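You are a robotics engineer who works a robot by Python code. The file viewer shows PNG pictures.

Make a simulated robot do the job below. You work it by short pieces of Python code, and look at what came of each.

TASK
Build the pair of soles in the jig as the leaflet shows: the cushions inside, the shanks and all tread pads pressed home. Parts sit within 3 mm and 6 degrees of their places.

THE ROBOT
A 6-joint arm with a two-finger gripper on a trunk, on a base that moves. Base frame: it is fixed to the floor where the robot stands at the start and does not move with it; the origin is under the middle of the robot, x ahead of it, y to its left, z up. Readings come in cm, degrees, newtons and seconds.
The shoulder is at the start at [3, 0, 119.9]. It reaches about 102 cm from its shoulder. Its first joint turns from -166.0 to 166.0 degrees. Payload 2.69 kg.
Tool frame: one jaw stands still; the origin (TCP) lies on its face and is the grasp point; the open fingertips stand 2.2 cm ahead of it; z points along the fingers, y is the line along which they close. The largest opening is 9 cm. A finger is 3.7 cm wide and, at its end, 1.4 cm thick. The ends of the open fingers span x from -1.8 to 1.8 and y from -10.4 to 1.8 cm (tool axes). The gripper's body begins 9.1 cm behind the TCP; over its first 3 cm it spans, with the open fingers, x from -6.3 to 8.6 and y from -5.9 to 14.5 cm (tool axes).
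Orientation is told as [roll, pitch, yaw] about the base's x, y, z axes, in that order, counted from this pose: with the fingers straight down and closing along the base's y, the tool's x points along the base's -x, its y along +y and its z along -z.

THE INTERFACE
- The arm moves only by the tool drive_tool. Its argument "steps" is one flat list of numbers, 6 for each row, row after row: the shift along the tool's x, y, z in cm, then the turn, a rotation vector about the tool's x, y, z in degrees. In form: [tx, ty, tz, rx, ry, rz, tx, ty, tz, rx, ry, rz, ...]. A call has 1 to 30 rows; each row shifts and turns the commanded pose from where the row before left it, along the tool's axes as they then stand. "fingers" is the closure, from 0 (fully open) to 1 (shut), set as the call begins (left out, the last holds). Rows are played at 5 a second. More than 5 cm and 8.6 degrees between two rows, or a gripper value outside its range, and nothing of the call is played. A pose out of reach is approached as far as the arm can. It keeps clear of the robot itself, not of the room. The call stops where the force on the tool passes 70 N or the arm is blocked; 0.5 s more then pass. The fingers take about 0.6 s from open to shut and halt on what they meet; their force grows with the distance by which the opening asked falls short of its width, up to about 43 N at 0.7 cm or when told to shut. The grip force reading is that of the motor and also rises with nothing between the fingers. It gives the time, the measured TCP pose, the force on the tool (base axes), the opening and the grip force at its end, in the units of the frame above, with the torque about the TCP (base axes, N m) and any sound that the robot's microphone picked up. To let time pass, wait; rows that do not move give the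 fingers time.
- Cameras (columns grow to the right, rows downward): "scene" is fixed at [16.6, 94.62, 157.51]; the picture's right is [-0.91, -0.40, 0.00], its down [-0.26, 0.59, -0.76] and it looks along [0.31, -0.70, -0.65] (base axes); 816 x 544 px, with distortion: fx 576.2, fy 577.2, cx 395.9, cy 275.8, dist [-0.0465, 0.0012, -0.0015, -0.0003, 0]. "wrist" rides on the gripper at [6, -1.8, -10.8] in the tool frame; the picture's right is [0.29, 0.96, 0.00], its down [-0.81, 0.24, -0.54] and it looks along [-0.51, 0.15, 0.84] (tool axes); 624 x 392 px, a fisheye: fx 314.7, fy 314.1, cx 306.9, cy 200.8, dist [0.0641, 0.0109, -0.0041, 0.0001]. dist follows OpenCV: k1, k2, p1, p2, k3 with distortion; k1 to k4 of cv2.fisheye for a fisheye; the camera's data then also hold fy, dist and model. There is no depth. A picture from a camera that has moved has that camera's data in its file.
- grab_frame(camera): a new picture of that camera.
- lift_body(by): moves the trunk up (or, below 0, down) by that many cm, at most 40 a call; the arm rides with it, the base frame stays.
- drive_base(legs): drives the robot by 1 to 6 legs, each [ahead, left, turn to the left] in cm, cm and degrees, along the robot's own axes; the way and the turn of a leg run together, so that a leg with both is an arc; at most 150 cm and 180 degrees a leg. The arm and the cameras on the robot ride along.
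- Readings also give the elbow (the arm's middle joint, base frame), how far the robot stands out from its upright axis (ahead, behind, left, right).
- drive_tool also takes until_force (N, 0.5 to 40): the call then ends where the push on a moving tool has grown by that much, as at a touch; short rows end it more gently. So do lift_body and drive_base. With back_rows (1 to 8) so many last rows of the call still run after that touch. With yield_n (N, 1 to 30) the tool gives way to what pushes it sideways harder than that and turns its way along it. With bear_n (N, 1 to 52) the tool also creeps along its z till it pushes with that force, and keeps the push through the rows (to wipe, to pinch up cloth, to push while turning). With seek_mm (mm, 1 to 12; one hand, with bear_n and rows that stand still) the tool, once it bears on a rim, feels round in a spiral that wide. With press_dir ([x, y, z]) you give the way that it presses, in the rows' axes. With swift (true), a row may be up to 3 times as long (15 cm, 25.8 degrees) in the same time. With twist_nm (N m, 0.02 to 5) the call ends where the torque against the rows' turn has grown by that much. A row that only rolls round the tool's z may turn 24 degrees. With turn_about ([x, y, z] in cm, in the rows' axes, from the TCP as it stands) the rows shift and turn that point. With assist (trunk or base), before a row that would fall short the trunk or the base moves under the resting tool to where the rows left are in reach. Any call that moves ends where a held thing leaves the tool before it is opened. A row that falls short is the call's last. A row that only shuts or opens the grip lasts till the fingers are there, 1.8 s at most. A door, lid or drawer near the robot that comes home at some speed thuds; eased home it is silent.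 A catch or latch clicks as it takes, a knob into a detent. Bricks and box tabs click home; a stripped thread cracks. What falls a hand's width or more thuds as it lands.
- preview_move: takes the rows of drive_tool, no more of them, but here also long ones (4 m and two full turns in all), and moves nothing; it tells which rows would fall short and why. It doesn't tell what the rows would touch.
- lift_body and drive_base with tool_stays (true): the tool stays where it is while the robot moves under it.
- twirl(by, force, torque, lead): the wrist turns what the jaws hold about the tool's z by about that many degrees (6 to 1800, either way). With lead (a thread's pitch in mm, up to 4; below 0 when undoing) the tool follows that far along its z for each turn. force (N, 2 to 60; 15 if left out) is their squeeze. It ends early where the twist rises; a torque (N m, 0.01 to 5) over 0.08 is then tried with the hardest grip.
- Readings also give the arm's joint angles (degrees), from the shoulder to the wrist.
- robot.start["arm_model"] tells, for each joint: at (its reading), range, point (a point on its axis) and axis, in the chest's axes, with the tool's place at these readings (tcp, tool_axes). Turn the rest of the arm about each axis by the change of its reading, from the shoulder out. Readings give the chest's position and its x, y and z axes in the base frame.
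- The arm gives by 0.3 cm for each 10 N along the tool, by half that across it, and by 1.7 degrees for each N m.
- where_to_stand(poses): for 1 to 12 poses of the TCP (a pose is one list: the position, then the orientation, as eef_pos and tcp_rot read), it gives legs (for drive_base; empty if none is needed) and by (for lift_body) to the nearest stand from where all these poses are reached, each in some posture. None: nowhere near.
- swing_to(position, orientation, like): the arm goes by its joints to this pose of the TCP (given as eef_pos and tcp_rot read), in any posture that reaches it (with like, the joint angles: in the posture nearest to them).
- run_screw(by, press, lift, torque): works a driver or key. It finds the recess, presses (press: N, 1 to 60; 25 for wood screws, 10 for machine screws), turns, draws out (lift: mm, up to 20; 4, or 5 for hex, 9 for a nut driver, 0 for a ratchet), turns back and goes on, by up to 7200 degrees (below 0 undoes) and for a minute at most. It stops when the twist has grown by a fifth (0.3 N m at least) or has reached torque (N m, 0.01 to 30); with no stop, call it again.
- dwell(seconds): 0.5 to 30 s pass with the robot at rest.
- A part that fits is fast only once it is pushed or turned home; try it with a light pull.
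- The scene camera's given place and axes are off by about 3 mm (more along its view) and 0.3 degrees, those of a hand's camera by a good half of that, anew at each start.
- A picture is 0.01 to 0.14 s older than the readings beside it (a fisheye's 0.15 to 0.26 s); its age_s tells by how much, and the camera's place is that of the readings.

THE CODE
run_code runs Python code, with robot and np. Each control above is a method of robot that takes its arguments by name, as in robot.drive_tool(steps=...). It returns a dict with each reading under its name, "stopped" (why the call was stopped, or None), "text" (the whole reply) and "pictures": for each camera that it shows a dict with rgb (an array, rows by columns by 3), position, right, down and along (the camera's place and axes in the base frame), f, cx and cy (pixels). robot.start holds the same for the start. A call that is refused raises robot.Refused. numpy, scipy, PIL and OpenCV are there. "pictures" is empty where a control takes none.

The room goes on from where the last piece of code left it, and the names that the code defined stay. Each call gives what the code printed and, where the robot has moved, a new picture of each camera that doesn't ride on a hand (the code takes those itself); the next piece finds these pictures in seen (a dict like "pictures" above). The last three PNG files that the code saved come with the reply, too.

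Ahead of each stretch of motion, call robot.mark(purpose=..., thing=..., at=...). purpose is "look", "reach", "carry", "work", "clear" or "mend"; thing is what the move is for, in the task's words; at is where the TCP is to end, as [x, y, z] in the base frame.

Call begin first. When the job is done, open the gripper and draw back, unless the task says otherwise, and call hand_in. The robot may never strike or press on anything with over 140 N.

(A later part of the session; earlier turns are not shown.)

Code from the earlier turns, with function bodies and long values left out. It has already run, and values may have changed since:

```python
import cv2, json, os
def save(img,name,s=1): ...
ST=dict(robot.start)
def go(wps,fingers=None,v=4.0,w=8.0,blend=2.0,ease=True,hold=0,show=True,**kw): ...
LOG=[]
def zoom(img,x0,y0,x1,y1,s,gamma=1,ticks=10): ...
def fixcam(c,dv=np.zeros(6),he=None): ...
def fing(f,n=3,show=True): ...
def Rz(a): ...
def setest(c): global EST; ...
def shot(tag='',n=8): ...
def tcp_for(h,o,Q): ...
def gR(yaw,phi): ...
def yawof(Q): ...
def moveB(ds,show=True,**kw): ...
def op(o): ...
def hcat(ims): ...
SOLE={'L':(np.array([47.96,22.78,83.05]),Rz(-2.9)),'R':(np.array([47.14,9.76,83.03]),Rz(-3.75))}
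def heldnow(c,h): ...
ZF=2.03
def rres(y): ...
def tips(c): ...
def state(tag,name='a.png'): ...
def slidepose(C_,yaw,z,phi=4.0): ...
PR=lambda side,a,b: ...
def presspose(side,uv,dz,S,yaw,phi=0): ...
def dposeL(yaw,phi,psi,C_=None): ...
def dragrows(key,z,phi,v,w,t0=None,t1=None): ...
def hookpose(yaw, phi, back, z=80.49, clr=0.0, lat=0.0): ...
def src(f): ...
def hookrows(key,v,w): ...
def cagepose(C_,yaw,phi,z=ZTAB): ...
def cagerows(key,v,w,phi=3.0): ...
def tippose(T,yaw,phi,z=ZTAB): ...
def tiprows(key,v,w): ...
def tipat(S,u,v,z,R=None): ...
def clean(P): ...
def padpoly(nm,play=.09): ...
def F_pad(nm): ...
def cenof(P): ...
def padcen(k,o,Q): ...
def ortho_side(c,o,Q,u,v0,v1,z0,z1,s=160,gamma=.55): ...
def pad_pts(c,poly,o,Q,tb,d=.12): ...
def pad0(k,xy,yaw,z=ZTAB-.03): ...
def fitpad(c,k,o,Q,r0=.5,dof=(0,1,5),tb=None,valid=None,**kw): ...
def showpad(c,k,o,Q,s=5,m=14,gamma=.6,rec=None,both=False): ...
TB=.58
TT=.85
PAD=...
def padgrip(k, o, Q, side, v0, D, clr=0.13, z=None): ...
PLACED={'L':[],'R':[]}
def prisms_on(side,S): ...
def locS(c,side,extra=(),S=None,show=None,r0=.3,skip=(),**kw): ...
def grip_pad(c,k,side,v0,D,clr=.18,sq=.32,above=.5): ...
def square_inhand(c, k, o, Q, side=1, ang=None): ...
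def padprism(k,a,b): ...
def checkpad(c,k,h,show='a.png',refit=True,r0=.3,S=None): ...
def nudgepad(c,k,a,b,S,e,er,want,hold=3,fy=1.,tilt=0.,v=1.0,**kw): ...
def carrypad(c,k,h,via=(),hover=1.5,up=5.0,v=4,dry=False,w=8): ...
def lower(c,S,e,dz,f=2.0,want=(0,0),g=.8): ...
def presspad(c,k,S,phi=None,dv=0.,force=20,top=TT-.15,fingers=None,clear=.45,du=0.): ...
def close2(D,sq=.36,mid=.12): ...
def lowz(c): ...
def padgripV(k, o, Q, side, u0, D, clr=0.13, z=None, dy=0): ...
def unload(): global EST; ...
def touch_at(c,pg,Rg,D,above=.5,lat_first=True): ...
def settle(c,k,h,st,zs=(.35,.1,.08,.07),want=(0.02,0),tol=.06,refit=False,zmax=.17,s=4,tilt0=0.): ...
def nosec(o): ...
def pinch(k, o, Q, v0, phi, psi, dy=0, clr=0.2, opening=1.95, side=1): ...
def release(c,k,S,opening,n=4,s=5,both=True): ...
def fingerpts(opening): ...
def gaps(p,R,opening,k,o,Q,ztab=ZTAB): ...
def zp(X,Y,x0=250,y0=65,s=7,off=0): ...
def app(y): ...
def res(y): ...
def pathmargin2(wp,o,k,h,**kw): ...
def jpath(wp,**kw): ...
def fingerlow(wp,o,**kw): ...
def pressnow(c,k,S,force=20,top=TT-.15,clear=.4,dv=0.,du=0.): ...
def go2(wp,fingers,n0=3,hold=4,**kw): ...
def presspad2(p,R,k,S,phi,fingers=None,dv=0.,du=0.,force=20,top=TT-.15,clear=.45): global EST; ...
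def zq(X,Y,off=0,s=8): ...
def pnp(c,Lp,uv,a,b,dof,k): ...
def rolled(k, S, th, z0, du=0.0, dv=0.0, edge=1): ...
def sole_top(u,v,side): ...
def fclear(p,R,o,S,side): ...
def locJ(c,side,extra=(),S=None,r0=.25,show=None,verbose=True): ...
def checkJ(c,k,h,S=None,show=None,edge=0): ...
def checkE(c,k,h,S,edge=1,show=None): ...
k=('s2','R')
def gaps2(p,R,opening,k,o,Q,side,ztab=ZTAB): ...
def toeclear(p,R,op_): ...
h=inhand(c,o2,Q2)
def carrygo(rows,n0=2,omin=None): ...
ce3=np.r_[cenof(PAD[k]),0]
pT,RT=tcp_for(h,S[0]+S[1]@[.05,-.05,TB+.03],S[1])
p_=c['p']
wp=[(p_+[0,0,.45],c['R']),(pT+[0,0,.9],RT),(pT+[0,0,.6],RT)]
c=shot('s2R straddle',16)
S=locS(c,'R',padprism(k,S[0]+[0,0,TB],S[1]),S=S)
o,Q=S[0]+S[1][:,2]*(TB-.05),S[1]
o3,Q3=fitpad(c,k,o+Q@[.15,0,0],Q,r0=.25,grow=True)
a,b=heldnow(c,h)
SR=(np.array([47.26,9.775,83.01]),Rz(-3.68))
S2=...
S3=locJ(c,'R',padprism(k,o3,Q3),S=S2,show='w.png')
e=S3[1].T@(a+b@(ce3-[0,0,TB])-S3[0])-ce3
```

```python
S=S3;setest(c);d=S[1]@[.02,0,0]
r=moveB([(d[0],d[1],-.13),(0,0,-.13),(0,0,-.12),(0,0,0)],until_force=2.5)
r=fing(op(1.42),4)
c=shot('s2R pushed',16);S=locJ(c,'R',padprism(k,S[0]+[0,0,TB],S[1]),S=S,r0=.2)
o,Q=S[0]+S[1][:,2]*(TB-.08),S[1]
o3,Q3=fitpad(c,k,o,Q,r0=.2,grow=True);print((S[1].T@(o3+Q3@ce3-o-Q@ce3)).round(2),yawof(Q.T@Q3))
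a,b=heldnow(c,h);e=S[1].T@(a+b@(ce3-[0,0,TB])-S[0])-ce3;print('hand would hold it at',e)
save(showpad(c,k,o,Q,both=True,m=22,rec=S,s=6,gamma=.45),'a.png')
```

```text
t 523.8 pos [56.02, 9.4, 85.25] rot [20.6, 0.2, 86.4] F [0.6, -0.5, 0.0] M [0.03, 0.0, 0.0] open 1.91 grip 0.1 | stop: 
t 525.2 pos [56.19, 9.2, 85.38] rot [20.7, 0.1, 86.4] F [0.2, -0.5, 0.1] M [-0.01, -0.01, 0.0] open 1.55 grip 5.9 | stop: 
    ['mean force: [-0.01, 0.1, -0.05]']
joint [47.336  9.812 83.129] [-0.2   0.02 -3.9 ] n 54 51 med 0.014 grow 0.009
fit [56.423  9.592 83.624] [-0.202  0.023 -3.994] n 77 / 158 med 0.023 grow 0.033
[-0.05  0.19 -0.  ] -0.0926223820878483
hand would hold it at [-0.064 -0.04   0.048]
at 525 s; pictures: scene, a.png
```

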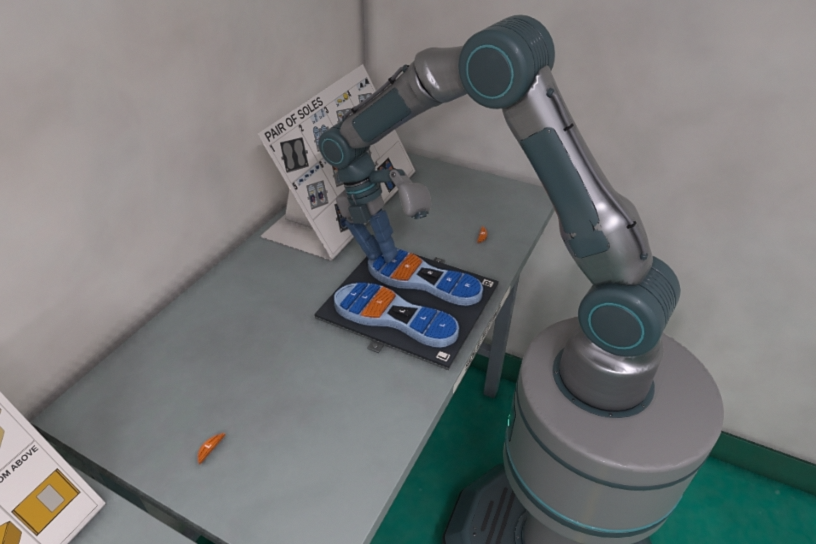

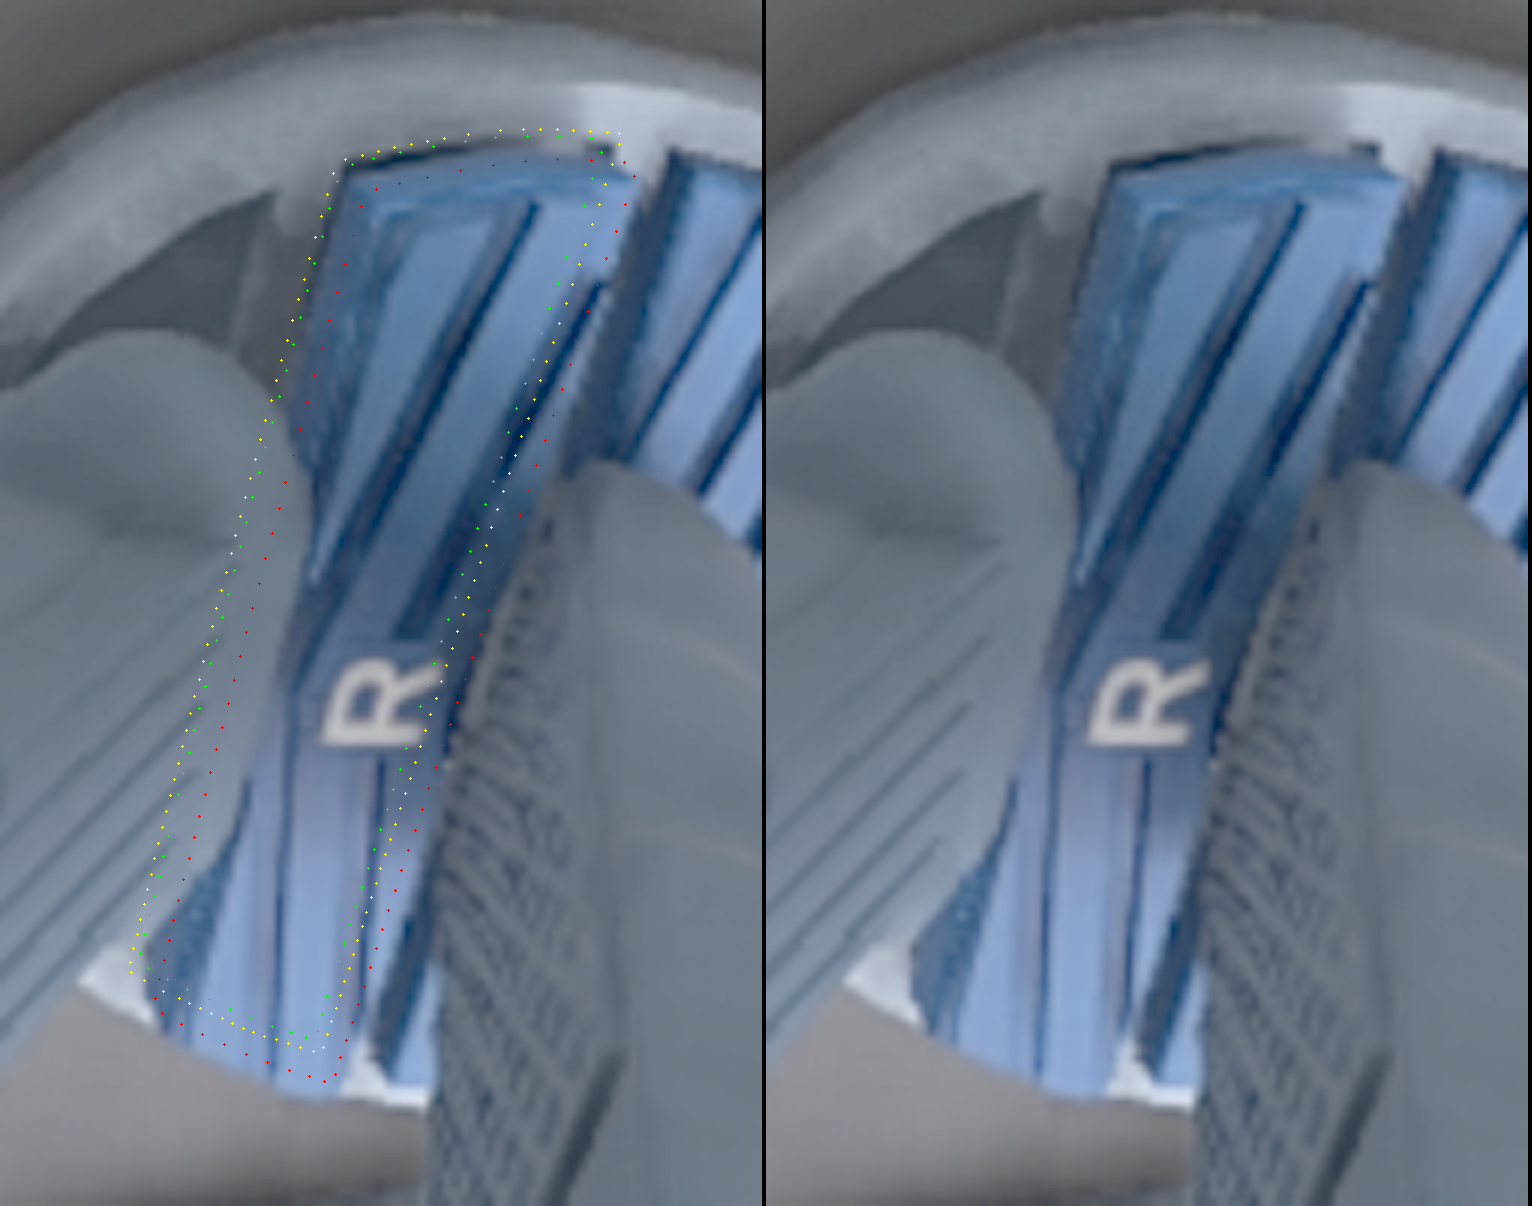

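```python
setest(c);d=S[1]@[.0,-.02,0]
r=moveB([(d[0],d[1],-.06),(0,0,-.06),(0,0,-.06),(0,0,0),(0,0,0),(0,0,0)])
c=shot('s2R in',16);S=locJ(c,'R',padprism(k,S[0]+[0,0,TB],S[1]),S=S,r0=.2)
o,Q=S[0]+S[1][:,2]*(TB-.12),S[1]
o3,Q3=fitpad(c,k,o,Q,r0=.2,grow=True);print((S[1].T@(o3+Q3@ce3-o-Q@ce3)).round(2),yawof(Q.T@Q3))
a,b=heldnow(c,h);e=S[1].T@(a+b@(ce3-[0,0,TB])-S[0])-ce3;print('hand would hold it at',e)
save(showpad(c,k,o,Q,both=True,m=22,rec=S,s=6,gamma=.45),'a.png')
```

```text
t 526.5 pos [56.16, 9.27, 85.23] rot [20.7, 0.0, 86.3] F [-0.3, 2.1, 3.3] M [0.11, 0.06, -0.05] open 1.55 grip 5.9 | stop: 
    ['mean force: [0.22, 1.66, 3.28]']
joint [47.31   9.845 82.981] [-0.23 -0.01 -3.89] n 50 51 med 0.018 grow 0.017
fit [56.412  9.578 83.441] [-0.231 -0.013 -3.982] n 76 / 158 med 0.031 grow 0.033
[-0.03  0.14  0.  ] -0.09325384713558456
hand would hold it at [-0.049 -0.068 -0.011]
at 527 s; pictures: scene, a.png
```

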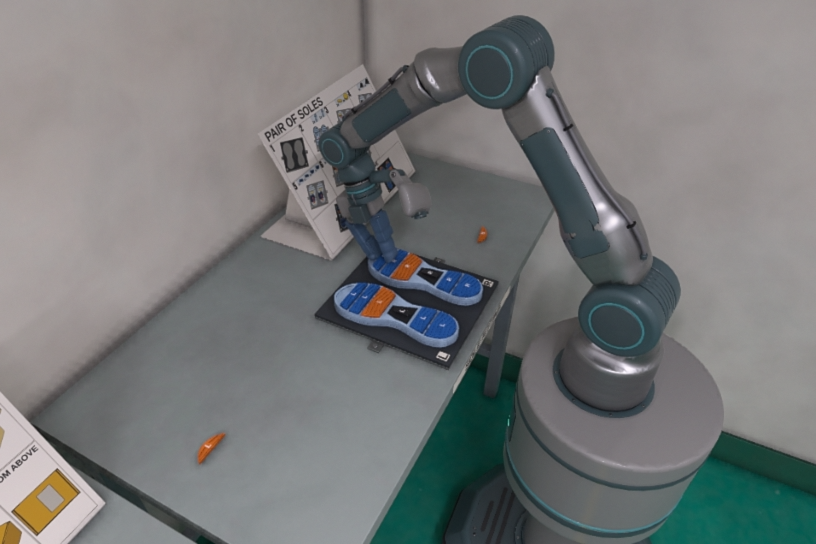

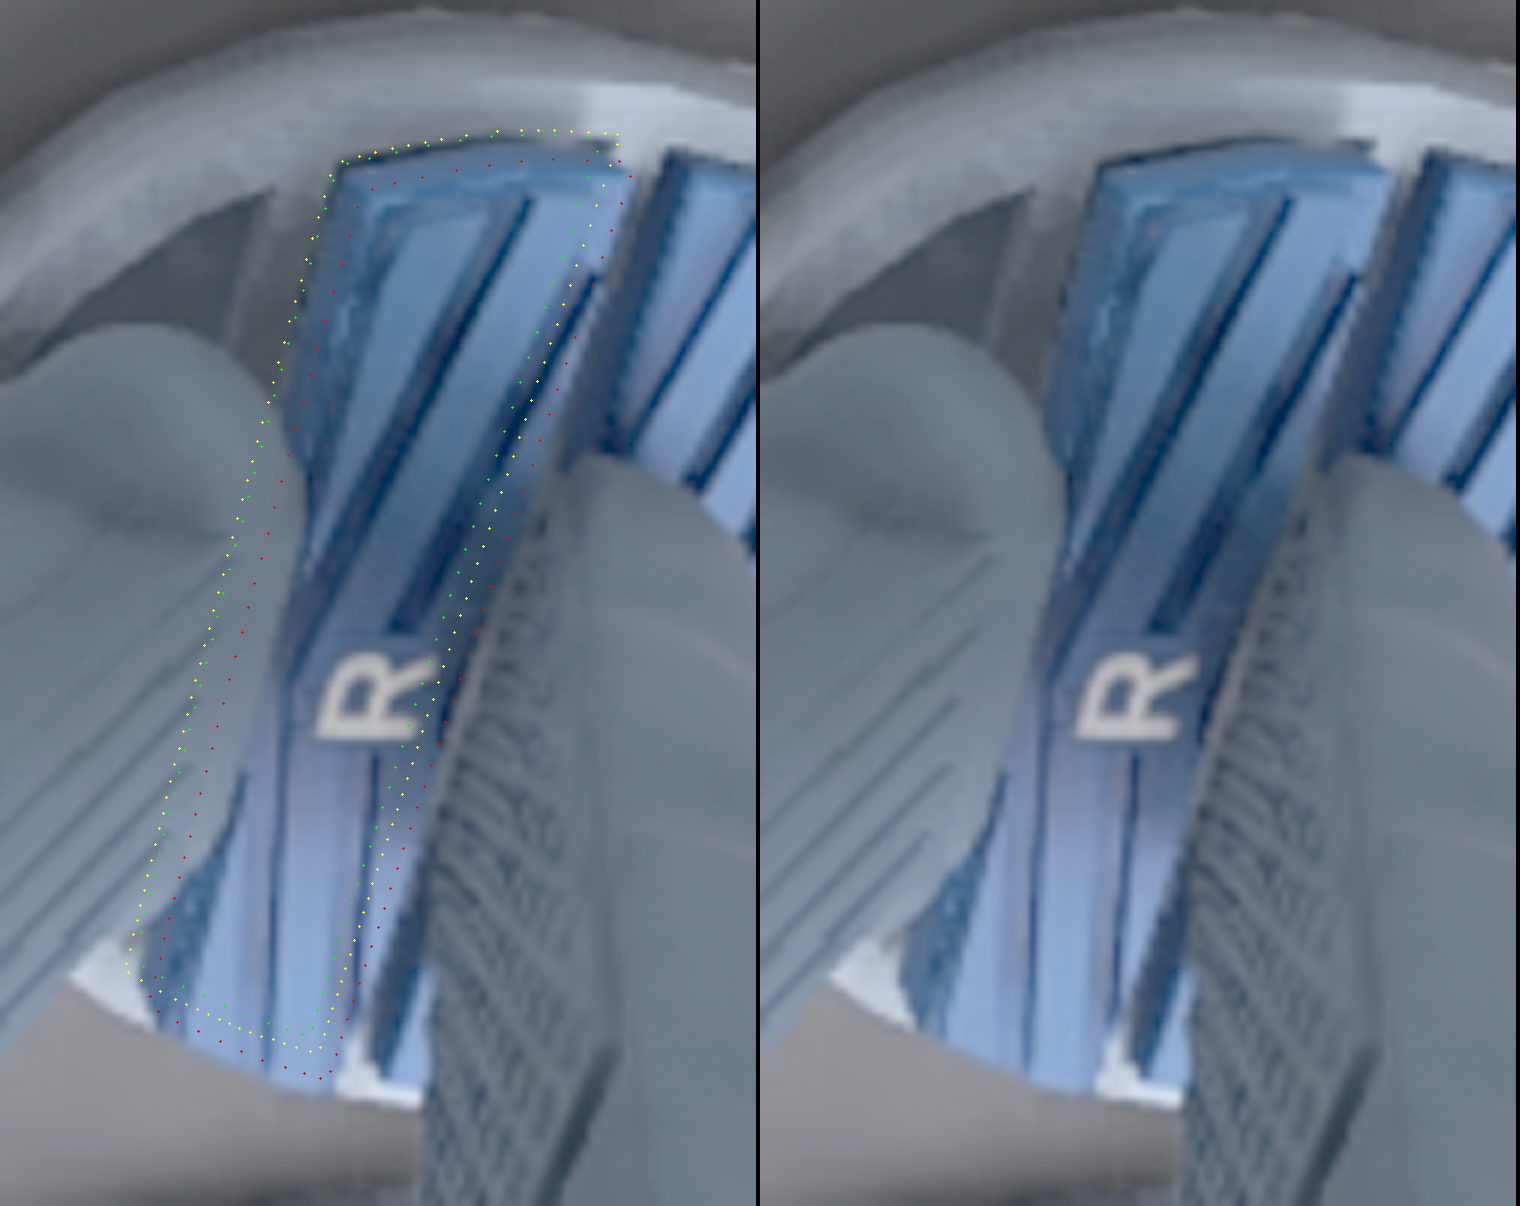

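```python
r=fing(op(1.92),4)
c=shot('s2R released2',24);S=locJ(c,'R',padprism(k,S[0]+[0,0,TB],S[1]),S=S,r0=.2)
o,Q=S[0]+S[1][:,2]*(TB-.15),S[1]
o3,Q3=fitpad(c,k,o,Q,r0=.2,grow=True);print((S[1].T@(o3+Q3@ce3-o-Q@ce3)).round(2),yawof(Q.T@Q3))
cr=fixcam(LOG[[i for i,l in enumerate(LOG) if l['tag']=='s2R released'][-1]])
save(hcat([zoom(cr['rgb'],230,65,350,245,7,.45,0),zoom(c['rgb'],230,65,350,245,7,.45,0)]),'a.png')
```

```text
t 527.6 pos [56.18, 9.26, 85.22] rot [20.6, 0.1, 86.2] F [0.3, 0.3, 3.4] M [-0.01, -0.07, 0.03] open 1.92 grip 0.1 | stop: 
    ['mean force: [0.65, 0.66, 3.43]', 'heard: pop']
joint [47.31   9.829 83.011] [-0.24 -0.05 -4.09] n 50 51 med 0.015 grow 0.016
fit [56.424  9.43  83.448] [-0.24  -0.045 -3.958] n 80 / 158 med 0.012 grow -0.002
[-0.02  0.04 -0.  ] 0.12787093237020147
at 528 s; pictures: scene, a.png
```

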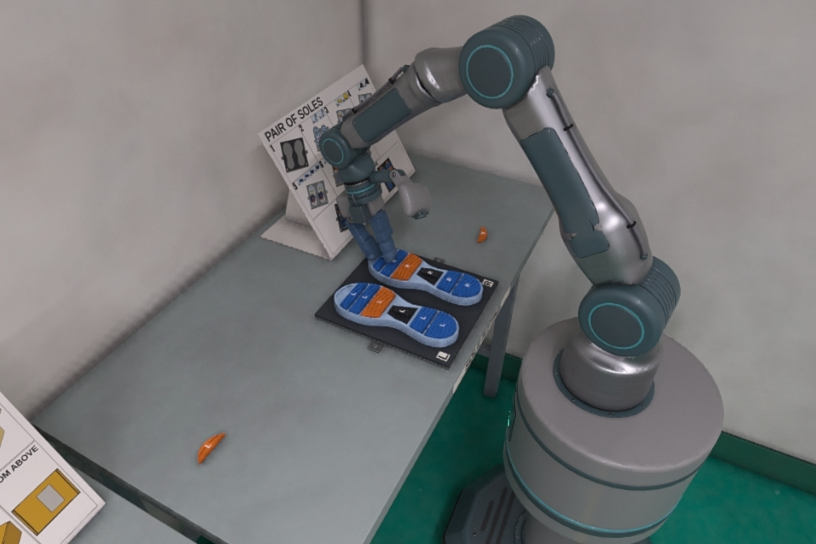

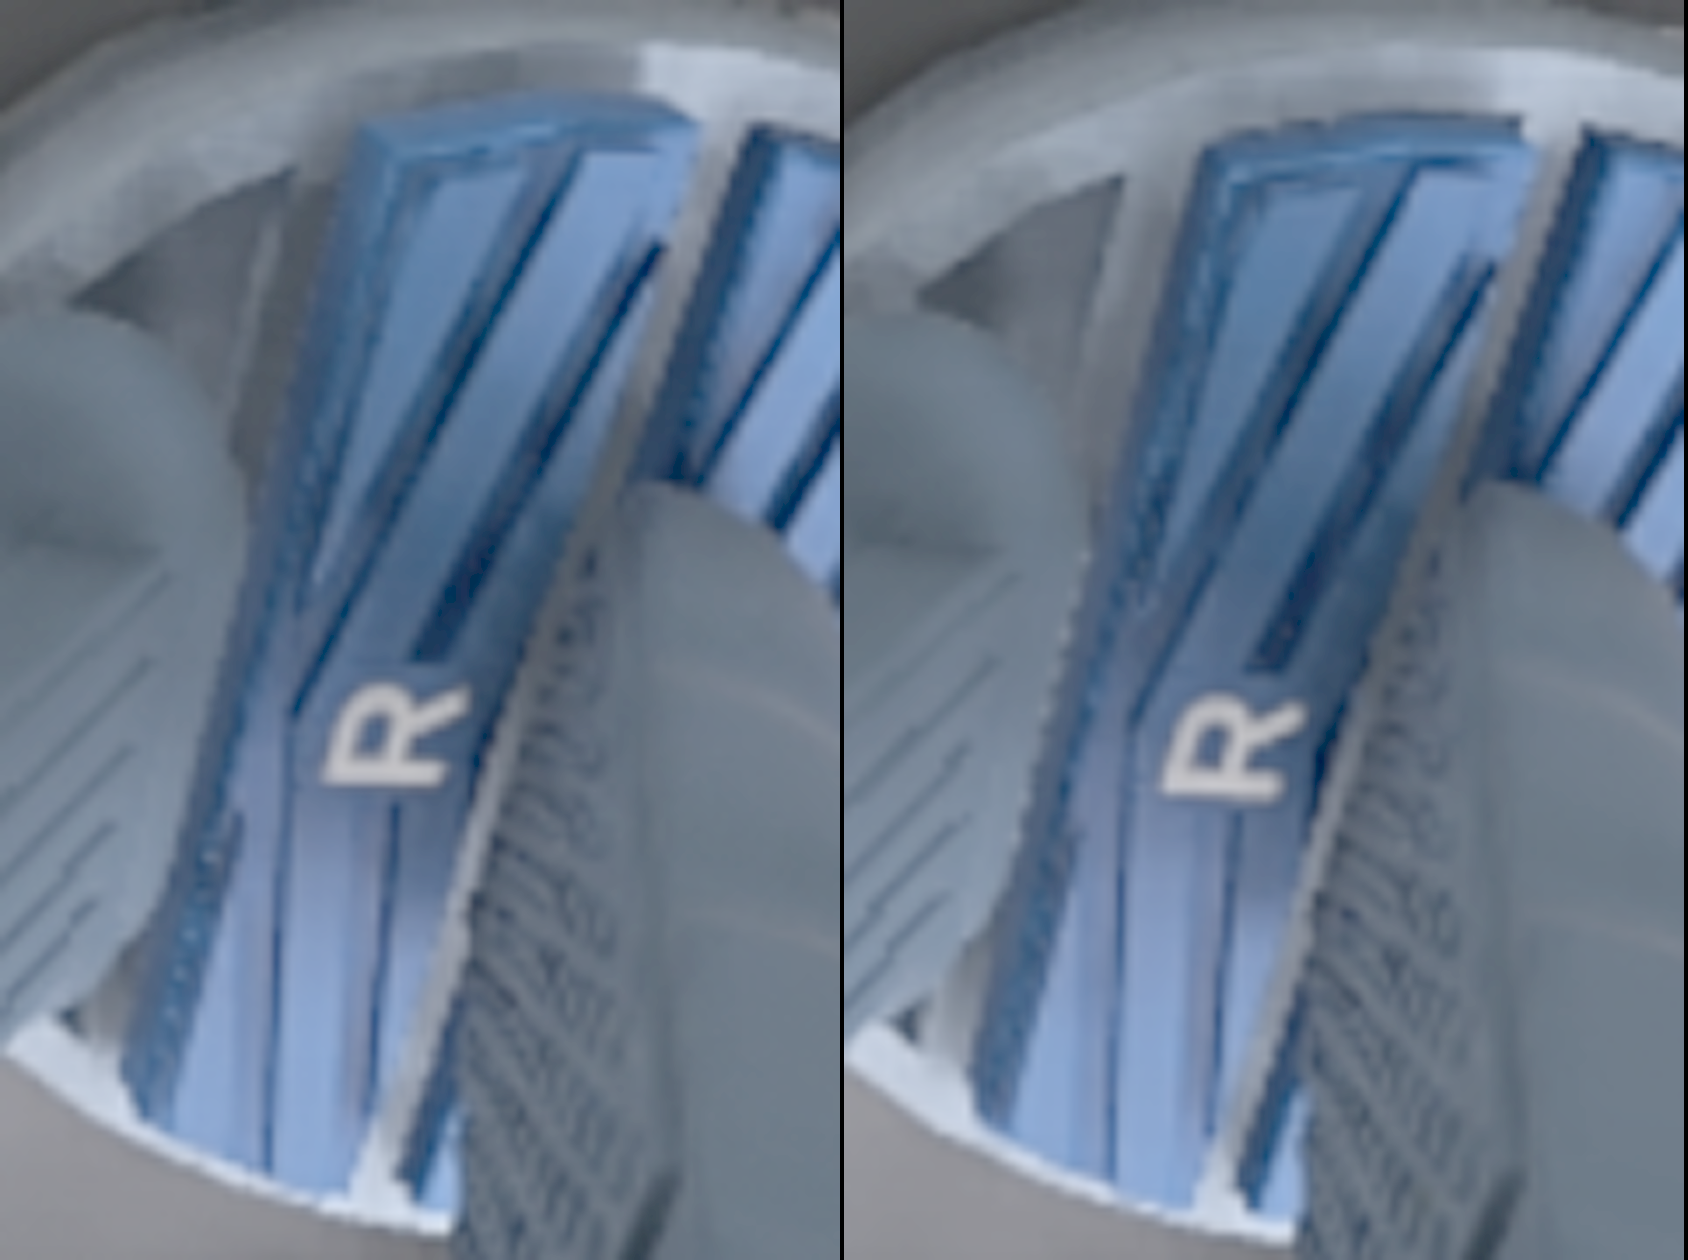

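```python
cb=fixcam(LOG[[i for i,l in enumerate(LOG) if l['tag']=='s2R in'][-1]])
def gray(im): return cv2.cvtColor(im.astype(np.float32),cv2.COLOR_RGB2GRAY)
A,B=gray(cb['rgb']),gray(c['rgb'])
fl=cv2.calcOpticalFlowFarneback(cv2.resize(A,None,fx=2,fy=2),cv2.resize(B,None,fx=2,fy=2),None,.5,2,13,5,7,1.5,0)/2
save(hcat([zoom(cb['rgb'],300,60,540,250,4,.55,20),zoom(c['rgb'],300,60,540,250,4,.55,20)]),'a.png')
dif=np.clip(128+4*(c['rgb'].astype(float)*(A.mean()/B.mean())-cb['rgb']),0,255).astype(np.uint8);save(dif,'b.png',3)
def shift(A,B,x0,y0,x1,y1):
    w=np.eye(2,3,dtype=np.float32);w[:,2]=[x0,y0]
    try: cc,w=cv2.findTransformECC(np.log(A[y0:y1,x0:x1]+10),np.log(B+10),w,cv2.MOTION_TRANSLATION,(3,100,1e-5),None,1)
    except Exception: return None
    return (w[:,2]-[x0,y0]).round(2),round(cc,3)
for nm,box in dict(s1R=(335,92,362,128),ballR=(372,108,408,165),ballR_R=(365,172,386,190),shank=(418,162,452,195),hf=(458,165,495,205),heel=(492,170,520,205),toerec=(228,84,272,108),rim=(385,212,440,224),clamp=(420,20,465,65),s2L=(222,290,255,345),s1L=(255,285,280,340),Lheel=(415,268,450,300)).items(): print(nm,shift(A,B,*box))
```

```text
s1R (array([0.41, 0.31]), 0.991)
ballR (array([ 0.92, -0.09]), 0.989)
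ballR_R (array([0.61, 0.37]), 0.992)
shank (array([0.69, 0.36]), 0.989)
hf (array([0.72, 0.36]), 0.982)
heel (array([0.75, 0.31]), 0.981)
toerec (array([ 1.55, -0.08]), 0.887)
rim (array([0.35, 0.35]), 0.995)
clamp (array([0.77, 0.41]), 0.997)
s2L (array([0.49, 0.07]), 0.987)
s1L (array([0.5 , 0.12]), 0.983)
Lheel (array([0.51, 0.4 ]), 0.962)
at 528 s; pictures: a.png, b.png
```

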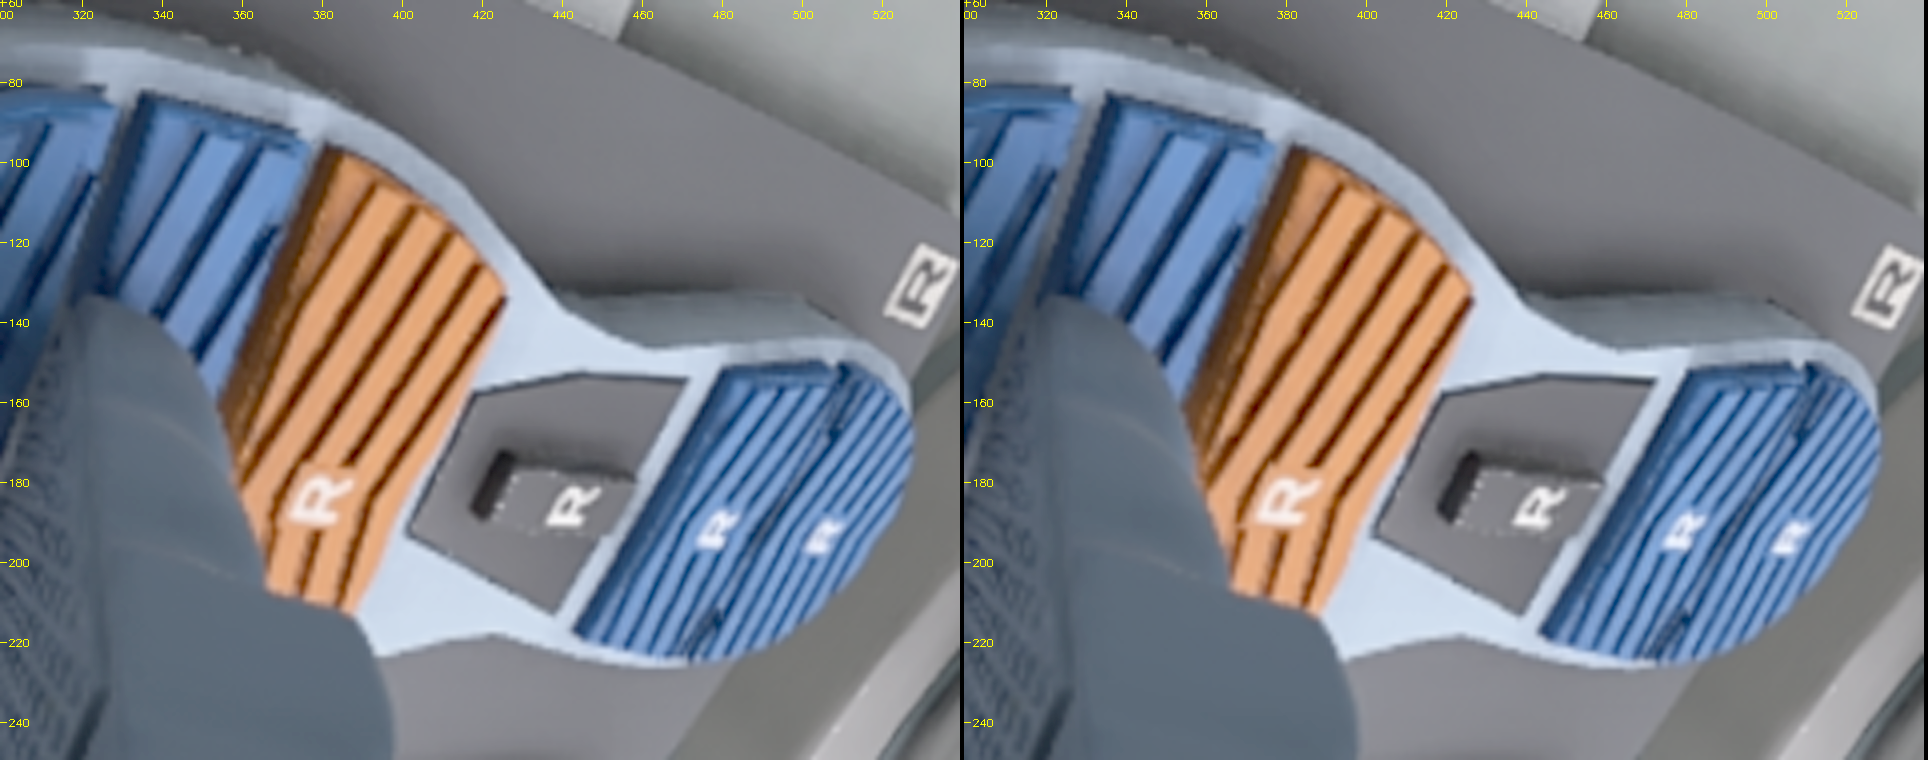

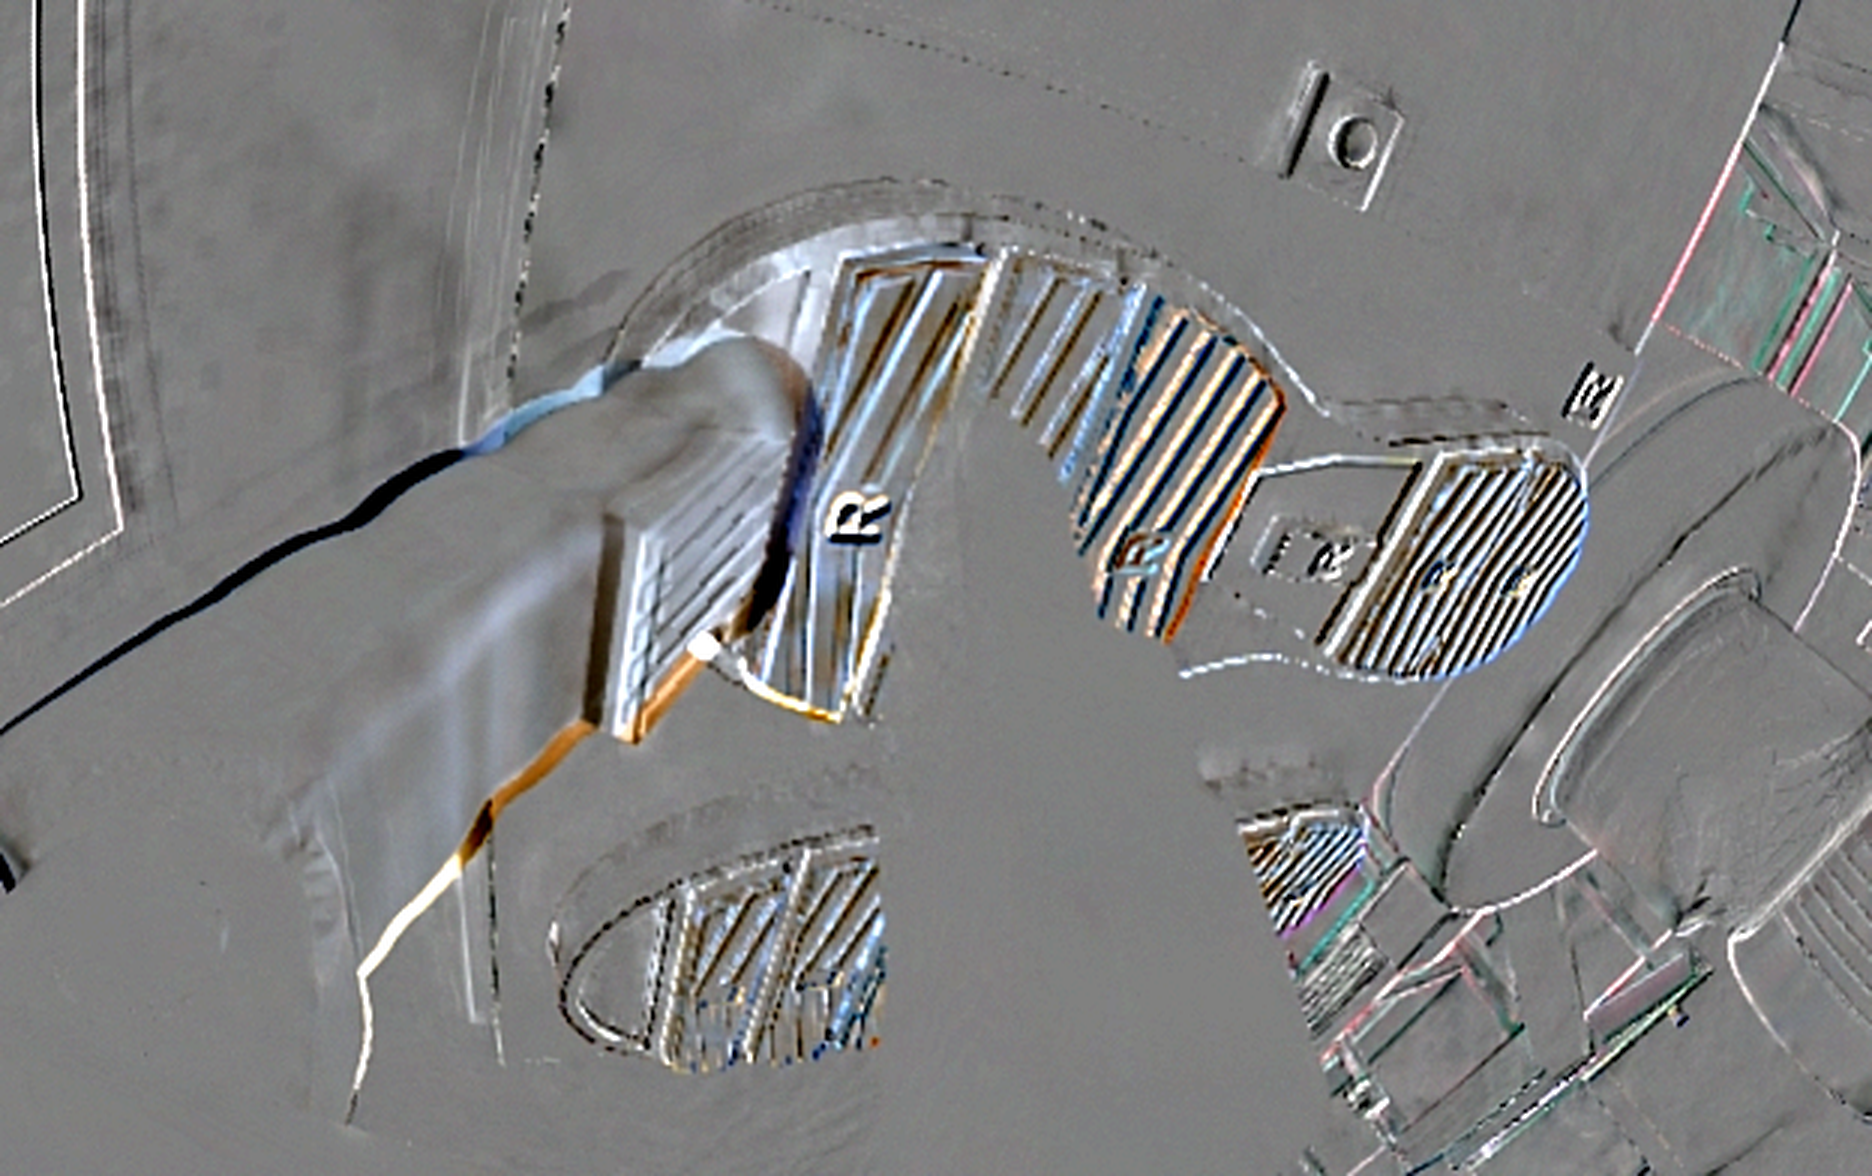

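```python
setest(c);p,R=unload();ce=cenof(PAD[k]);Rp=gR(86.3,13)
tgt=S[0]+S[1]@[ce[0]-.1,ce[1],TT-.15+.55]-Rp@[0,.05,ZF]
robot.mark(purpose='reach',thing='R second strip tread pad',at=[float(x) for x in tgt.round(1)])
wp=[(p+[0.02,0,1.05],R),(tgt,Rp)]
print(fingerlow(wp,1.92,v=.7,w=5,blend=.15))
r=go(wp,v=.7,w=5,blend=.15,hold=3)
c=shot('s2R above',24);S=locS(c,'R',padprism(k,S[0]+[0,0,TB-.15],S[1]),S=S,r0=.25)
for kk in [('s2','R'),('s1','R'),('ball','R'),('hf','R')]:
    ce_=np.r_[cenof(PAD[kk]),0];z=TB-.3
    o,Q=S[0]+S[1][:,2]*z,S[1]
    o3,Q3=fitpad(c,kk,o,Q,r0=.2,tb=z,verbose=False);print(kk,(S[1].T@(o3+Q3@ce_-o-Q@ce_)).round(2),round(yawof(Q.T@Q3),1))
save(zoom(c['rgb'],230,55,470,260,7,.5,0),'a.png')
```

```text
[[0.37 0.92 1.23 1.22 1.23]
 [0.01 0.55 0.98 1.18 1.24]]
t 529.3 pos [56.96, 9.34, 86.1] rot [13.4, -0.2, 86.4] F [-0.1, 0.2, 0.8] M [0.03, -0.01, 0.05] open 1.96 grip 0.1 | stop: 
    ['mean force: [-0.36, 0.01, 0.1]']
fit [47.289  9.848 83.001] [-0.22   0.013 -3.971] n 73 / 375 med 0.018 grow -0.0
('s2', 'R') [ 0.01  0.05 -0.  ] -0.1
('s1', 'R') [-0.35 -0.02  0.  ] 5.3
('ball', 'R') [ 0.   -0.07 -0.  ] 0.7
('hf', 'R') [ 0.04 -0.04 -0.  ] -0.1
at 529 s; pictures: scene, a.png
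```

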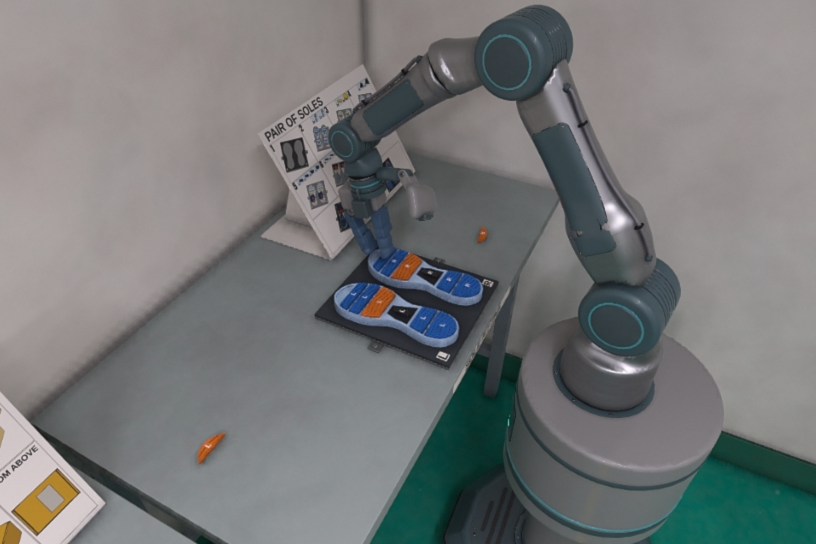

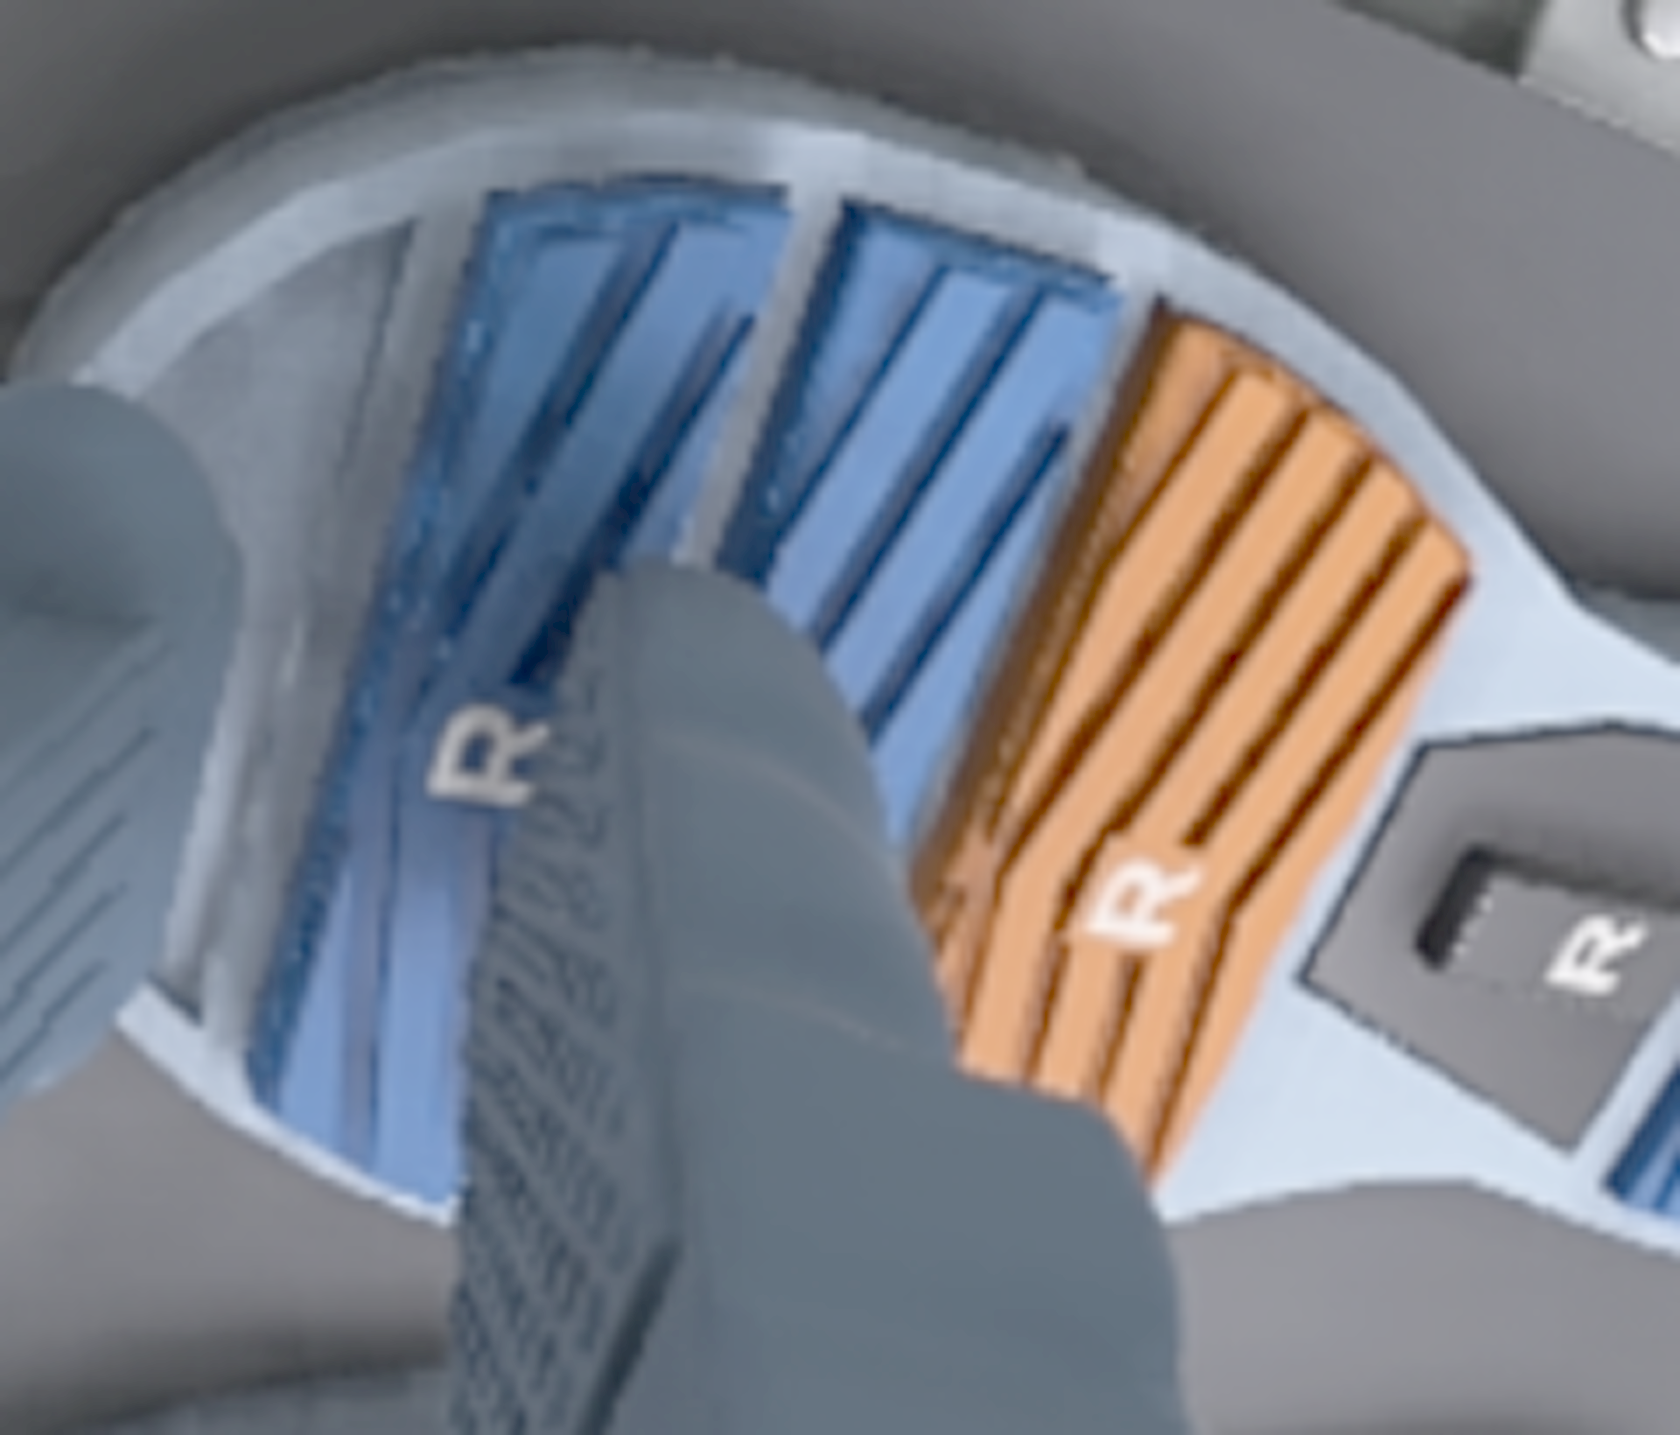

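```python
c,sn=pressnow(c,k,S,du=-.08,clear=.3)
print(ST['text'].split('\n')[-3:])
if sn: PLACED['R'].append('s2');SOLE['R']=(np.array([47.29,9.84,83.01]),Rz(-3.9))
save(zoom(c['rgb'],230,55,470,260,7,.5,0),'a.png')
```

```text
t 529.8 pos [56.86, 9.36, 86.08] rot [13.4, -0.2, 86.4] F [0.7, 0.0, -0.1] M [0.01, 0.01, -0.03] open 1.96 grip 0.0 | stop: 
t 531.4 pos [56.88, 9.52, 85.44] rot [13.6, -0.2, 86.3] F [-4.3, -0.4, 20.9] M [-0.04, 0.2, 0.02] open 1.96 grip 0.0 | stop: 
    ['mean force: [-3.46, -0.19, 15.5]', 'heard: snap']
   tip in sole frame [8.99 0.31 0.47] SNAP
['chest position: [6.21, 20.92, 97.7]', 'chest axes: [[1.0, -0.0017, -0.0011], [0.0017, 1.0, 0.0004], [0.0011, -0.0004, 1.0]]', 'heard: snap']
at 531 s; pictures: scene, a.png
```

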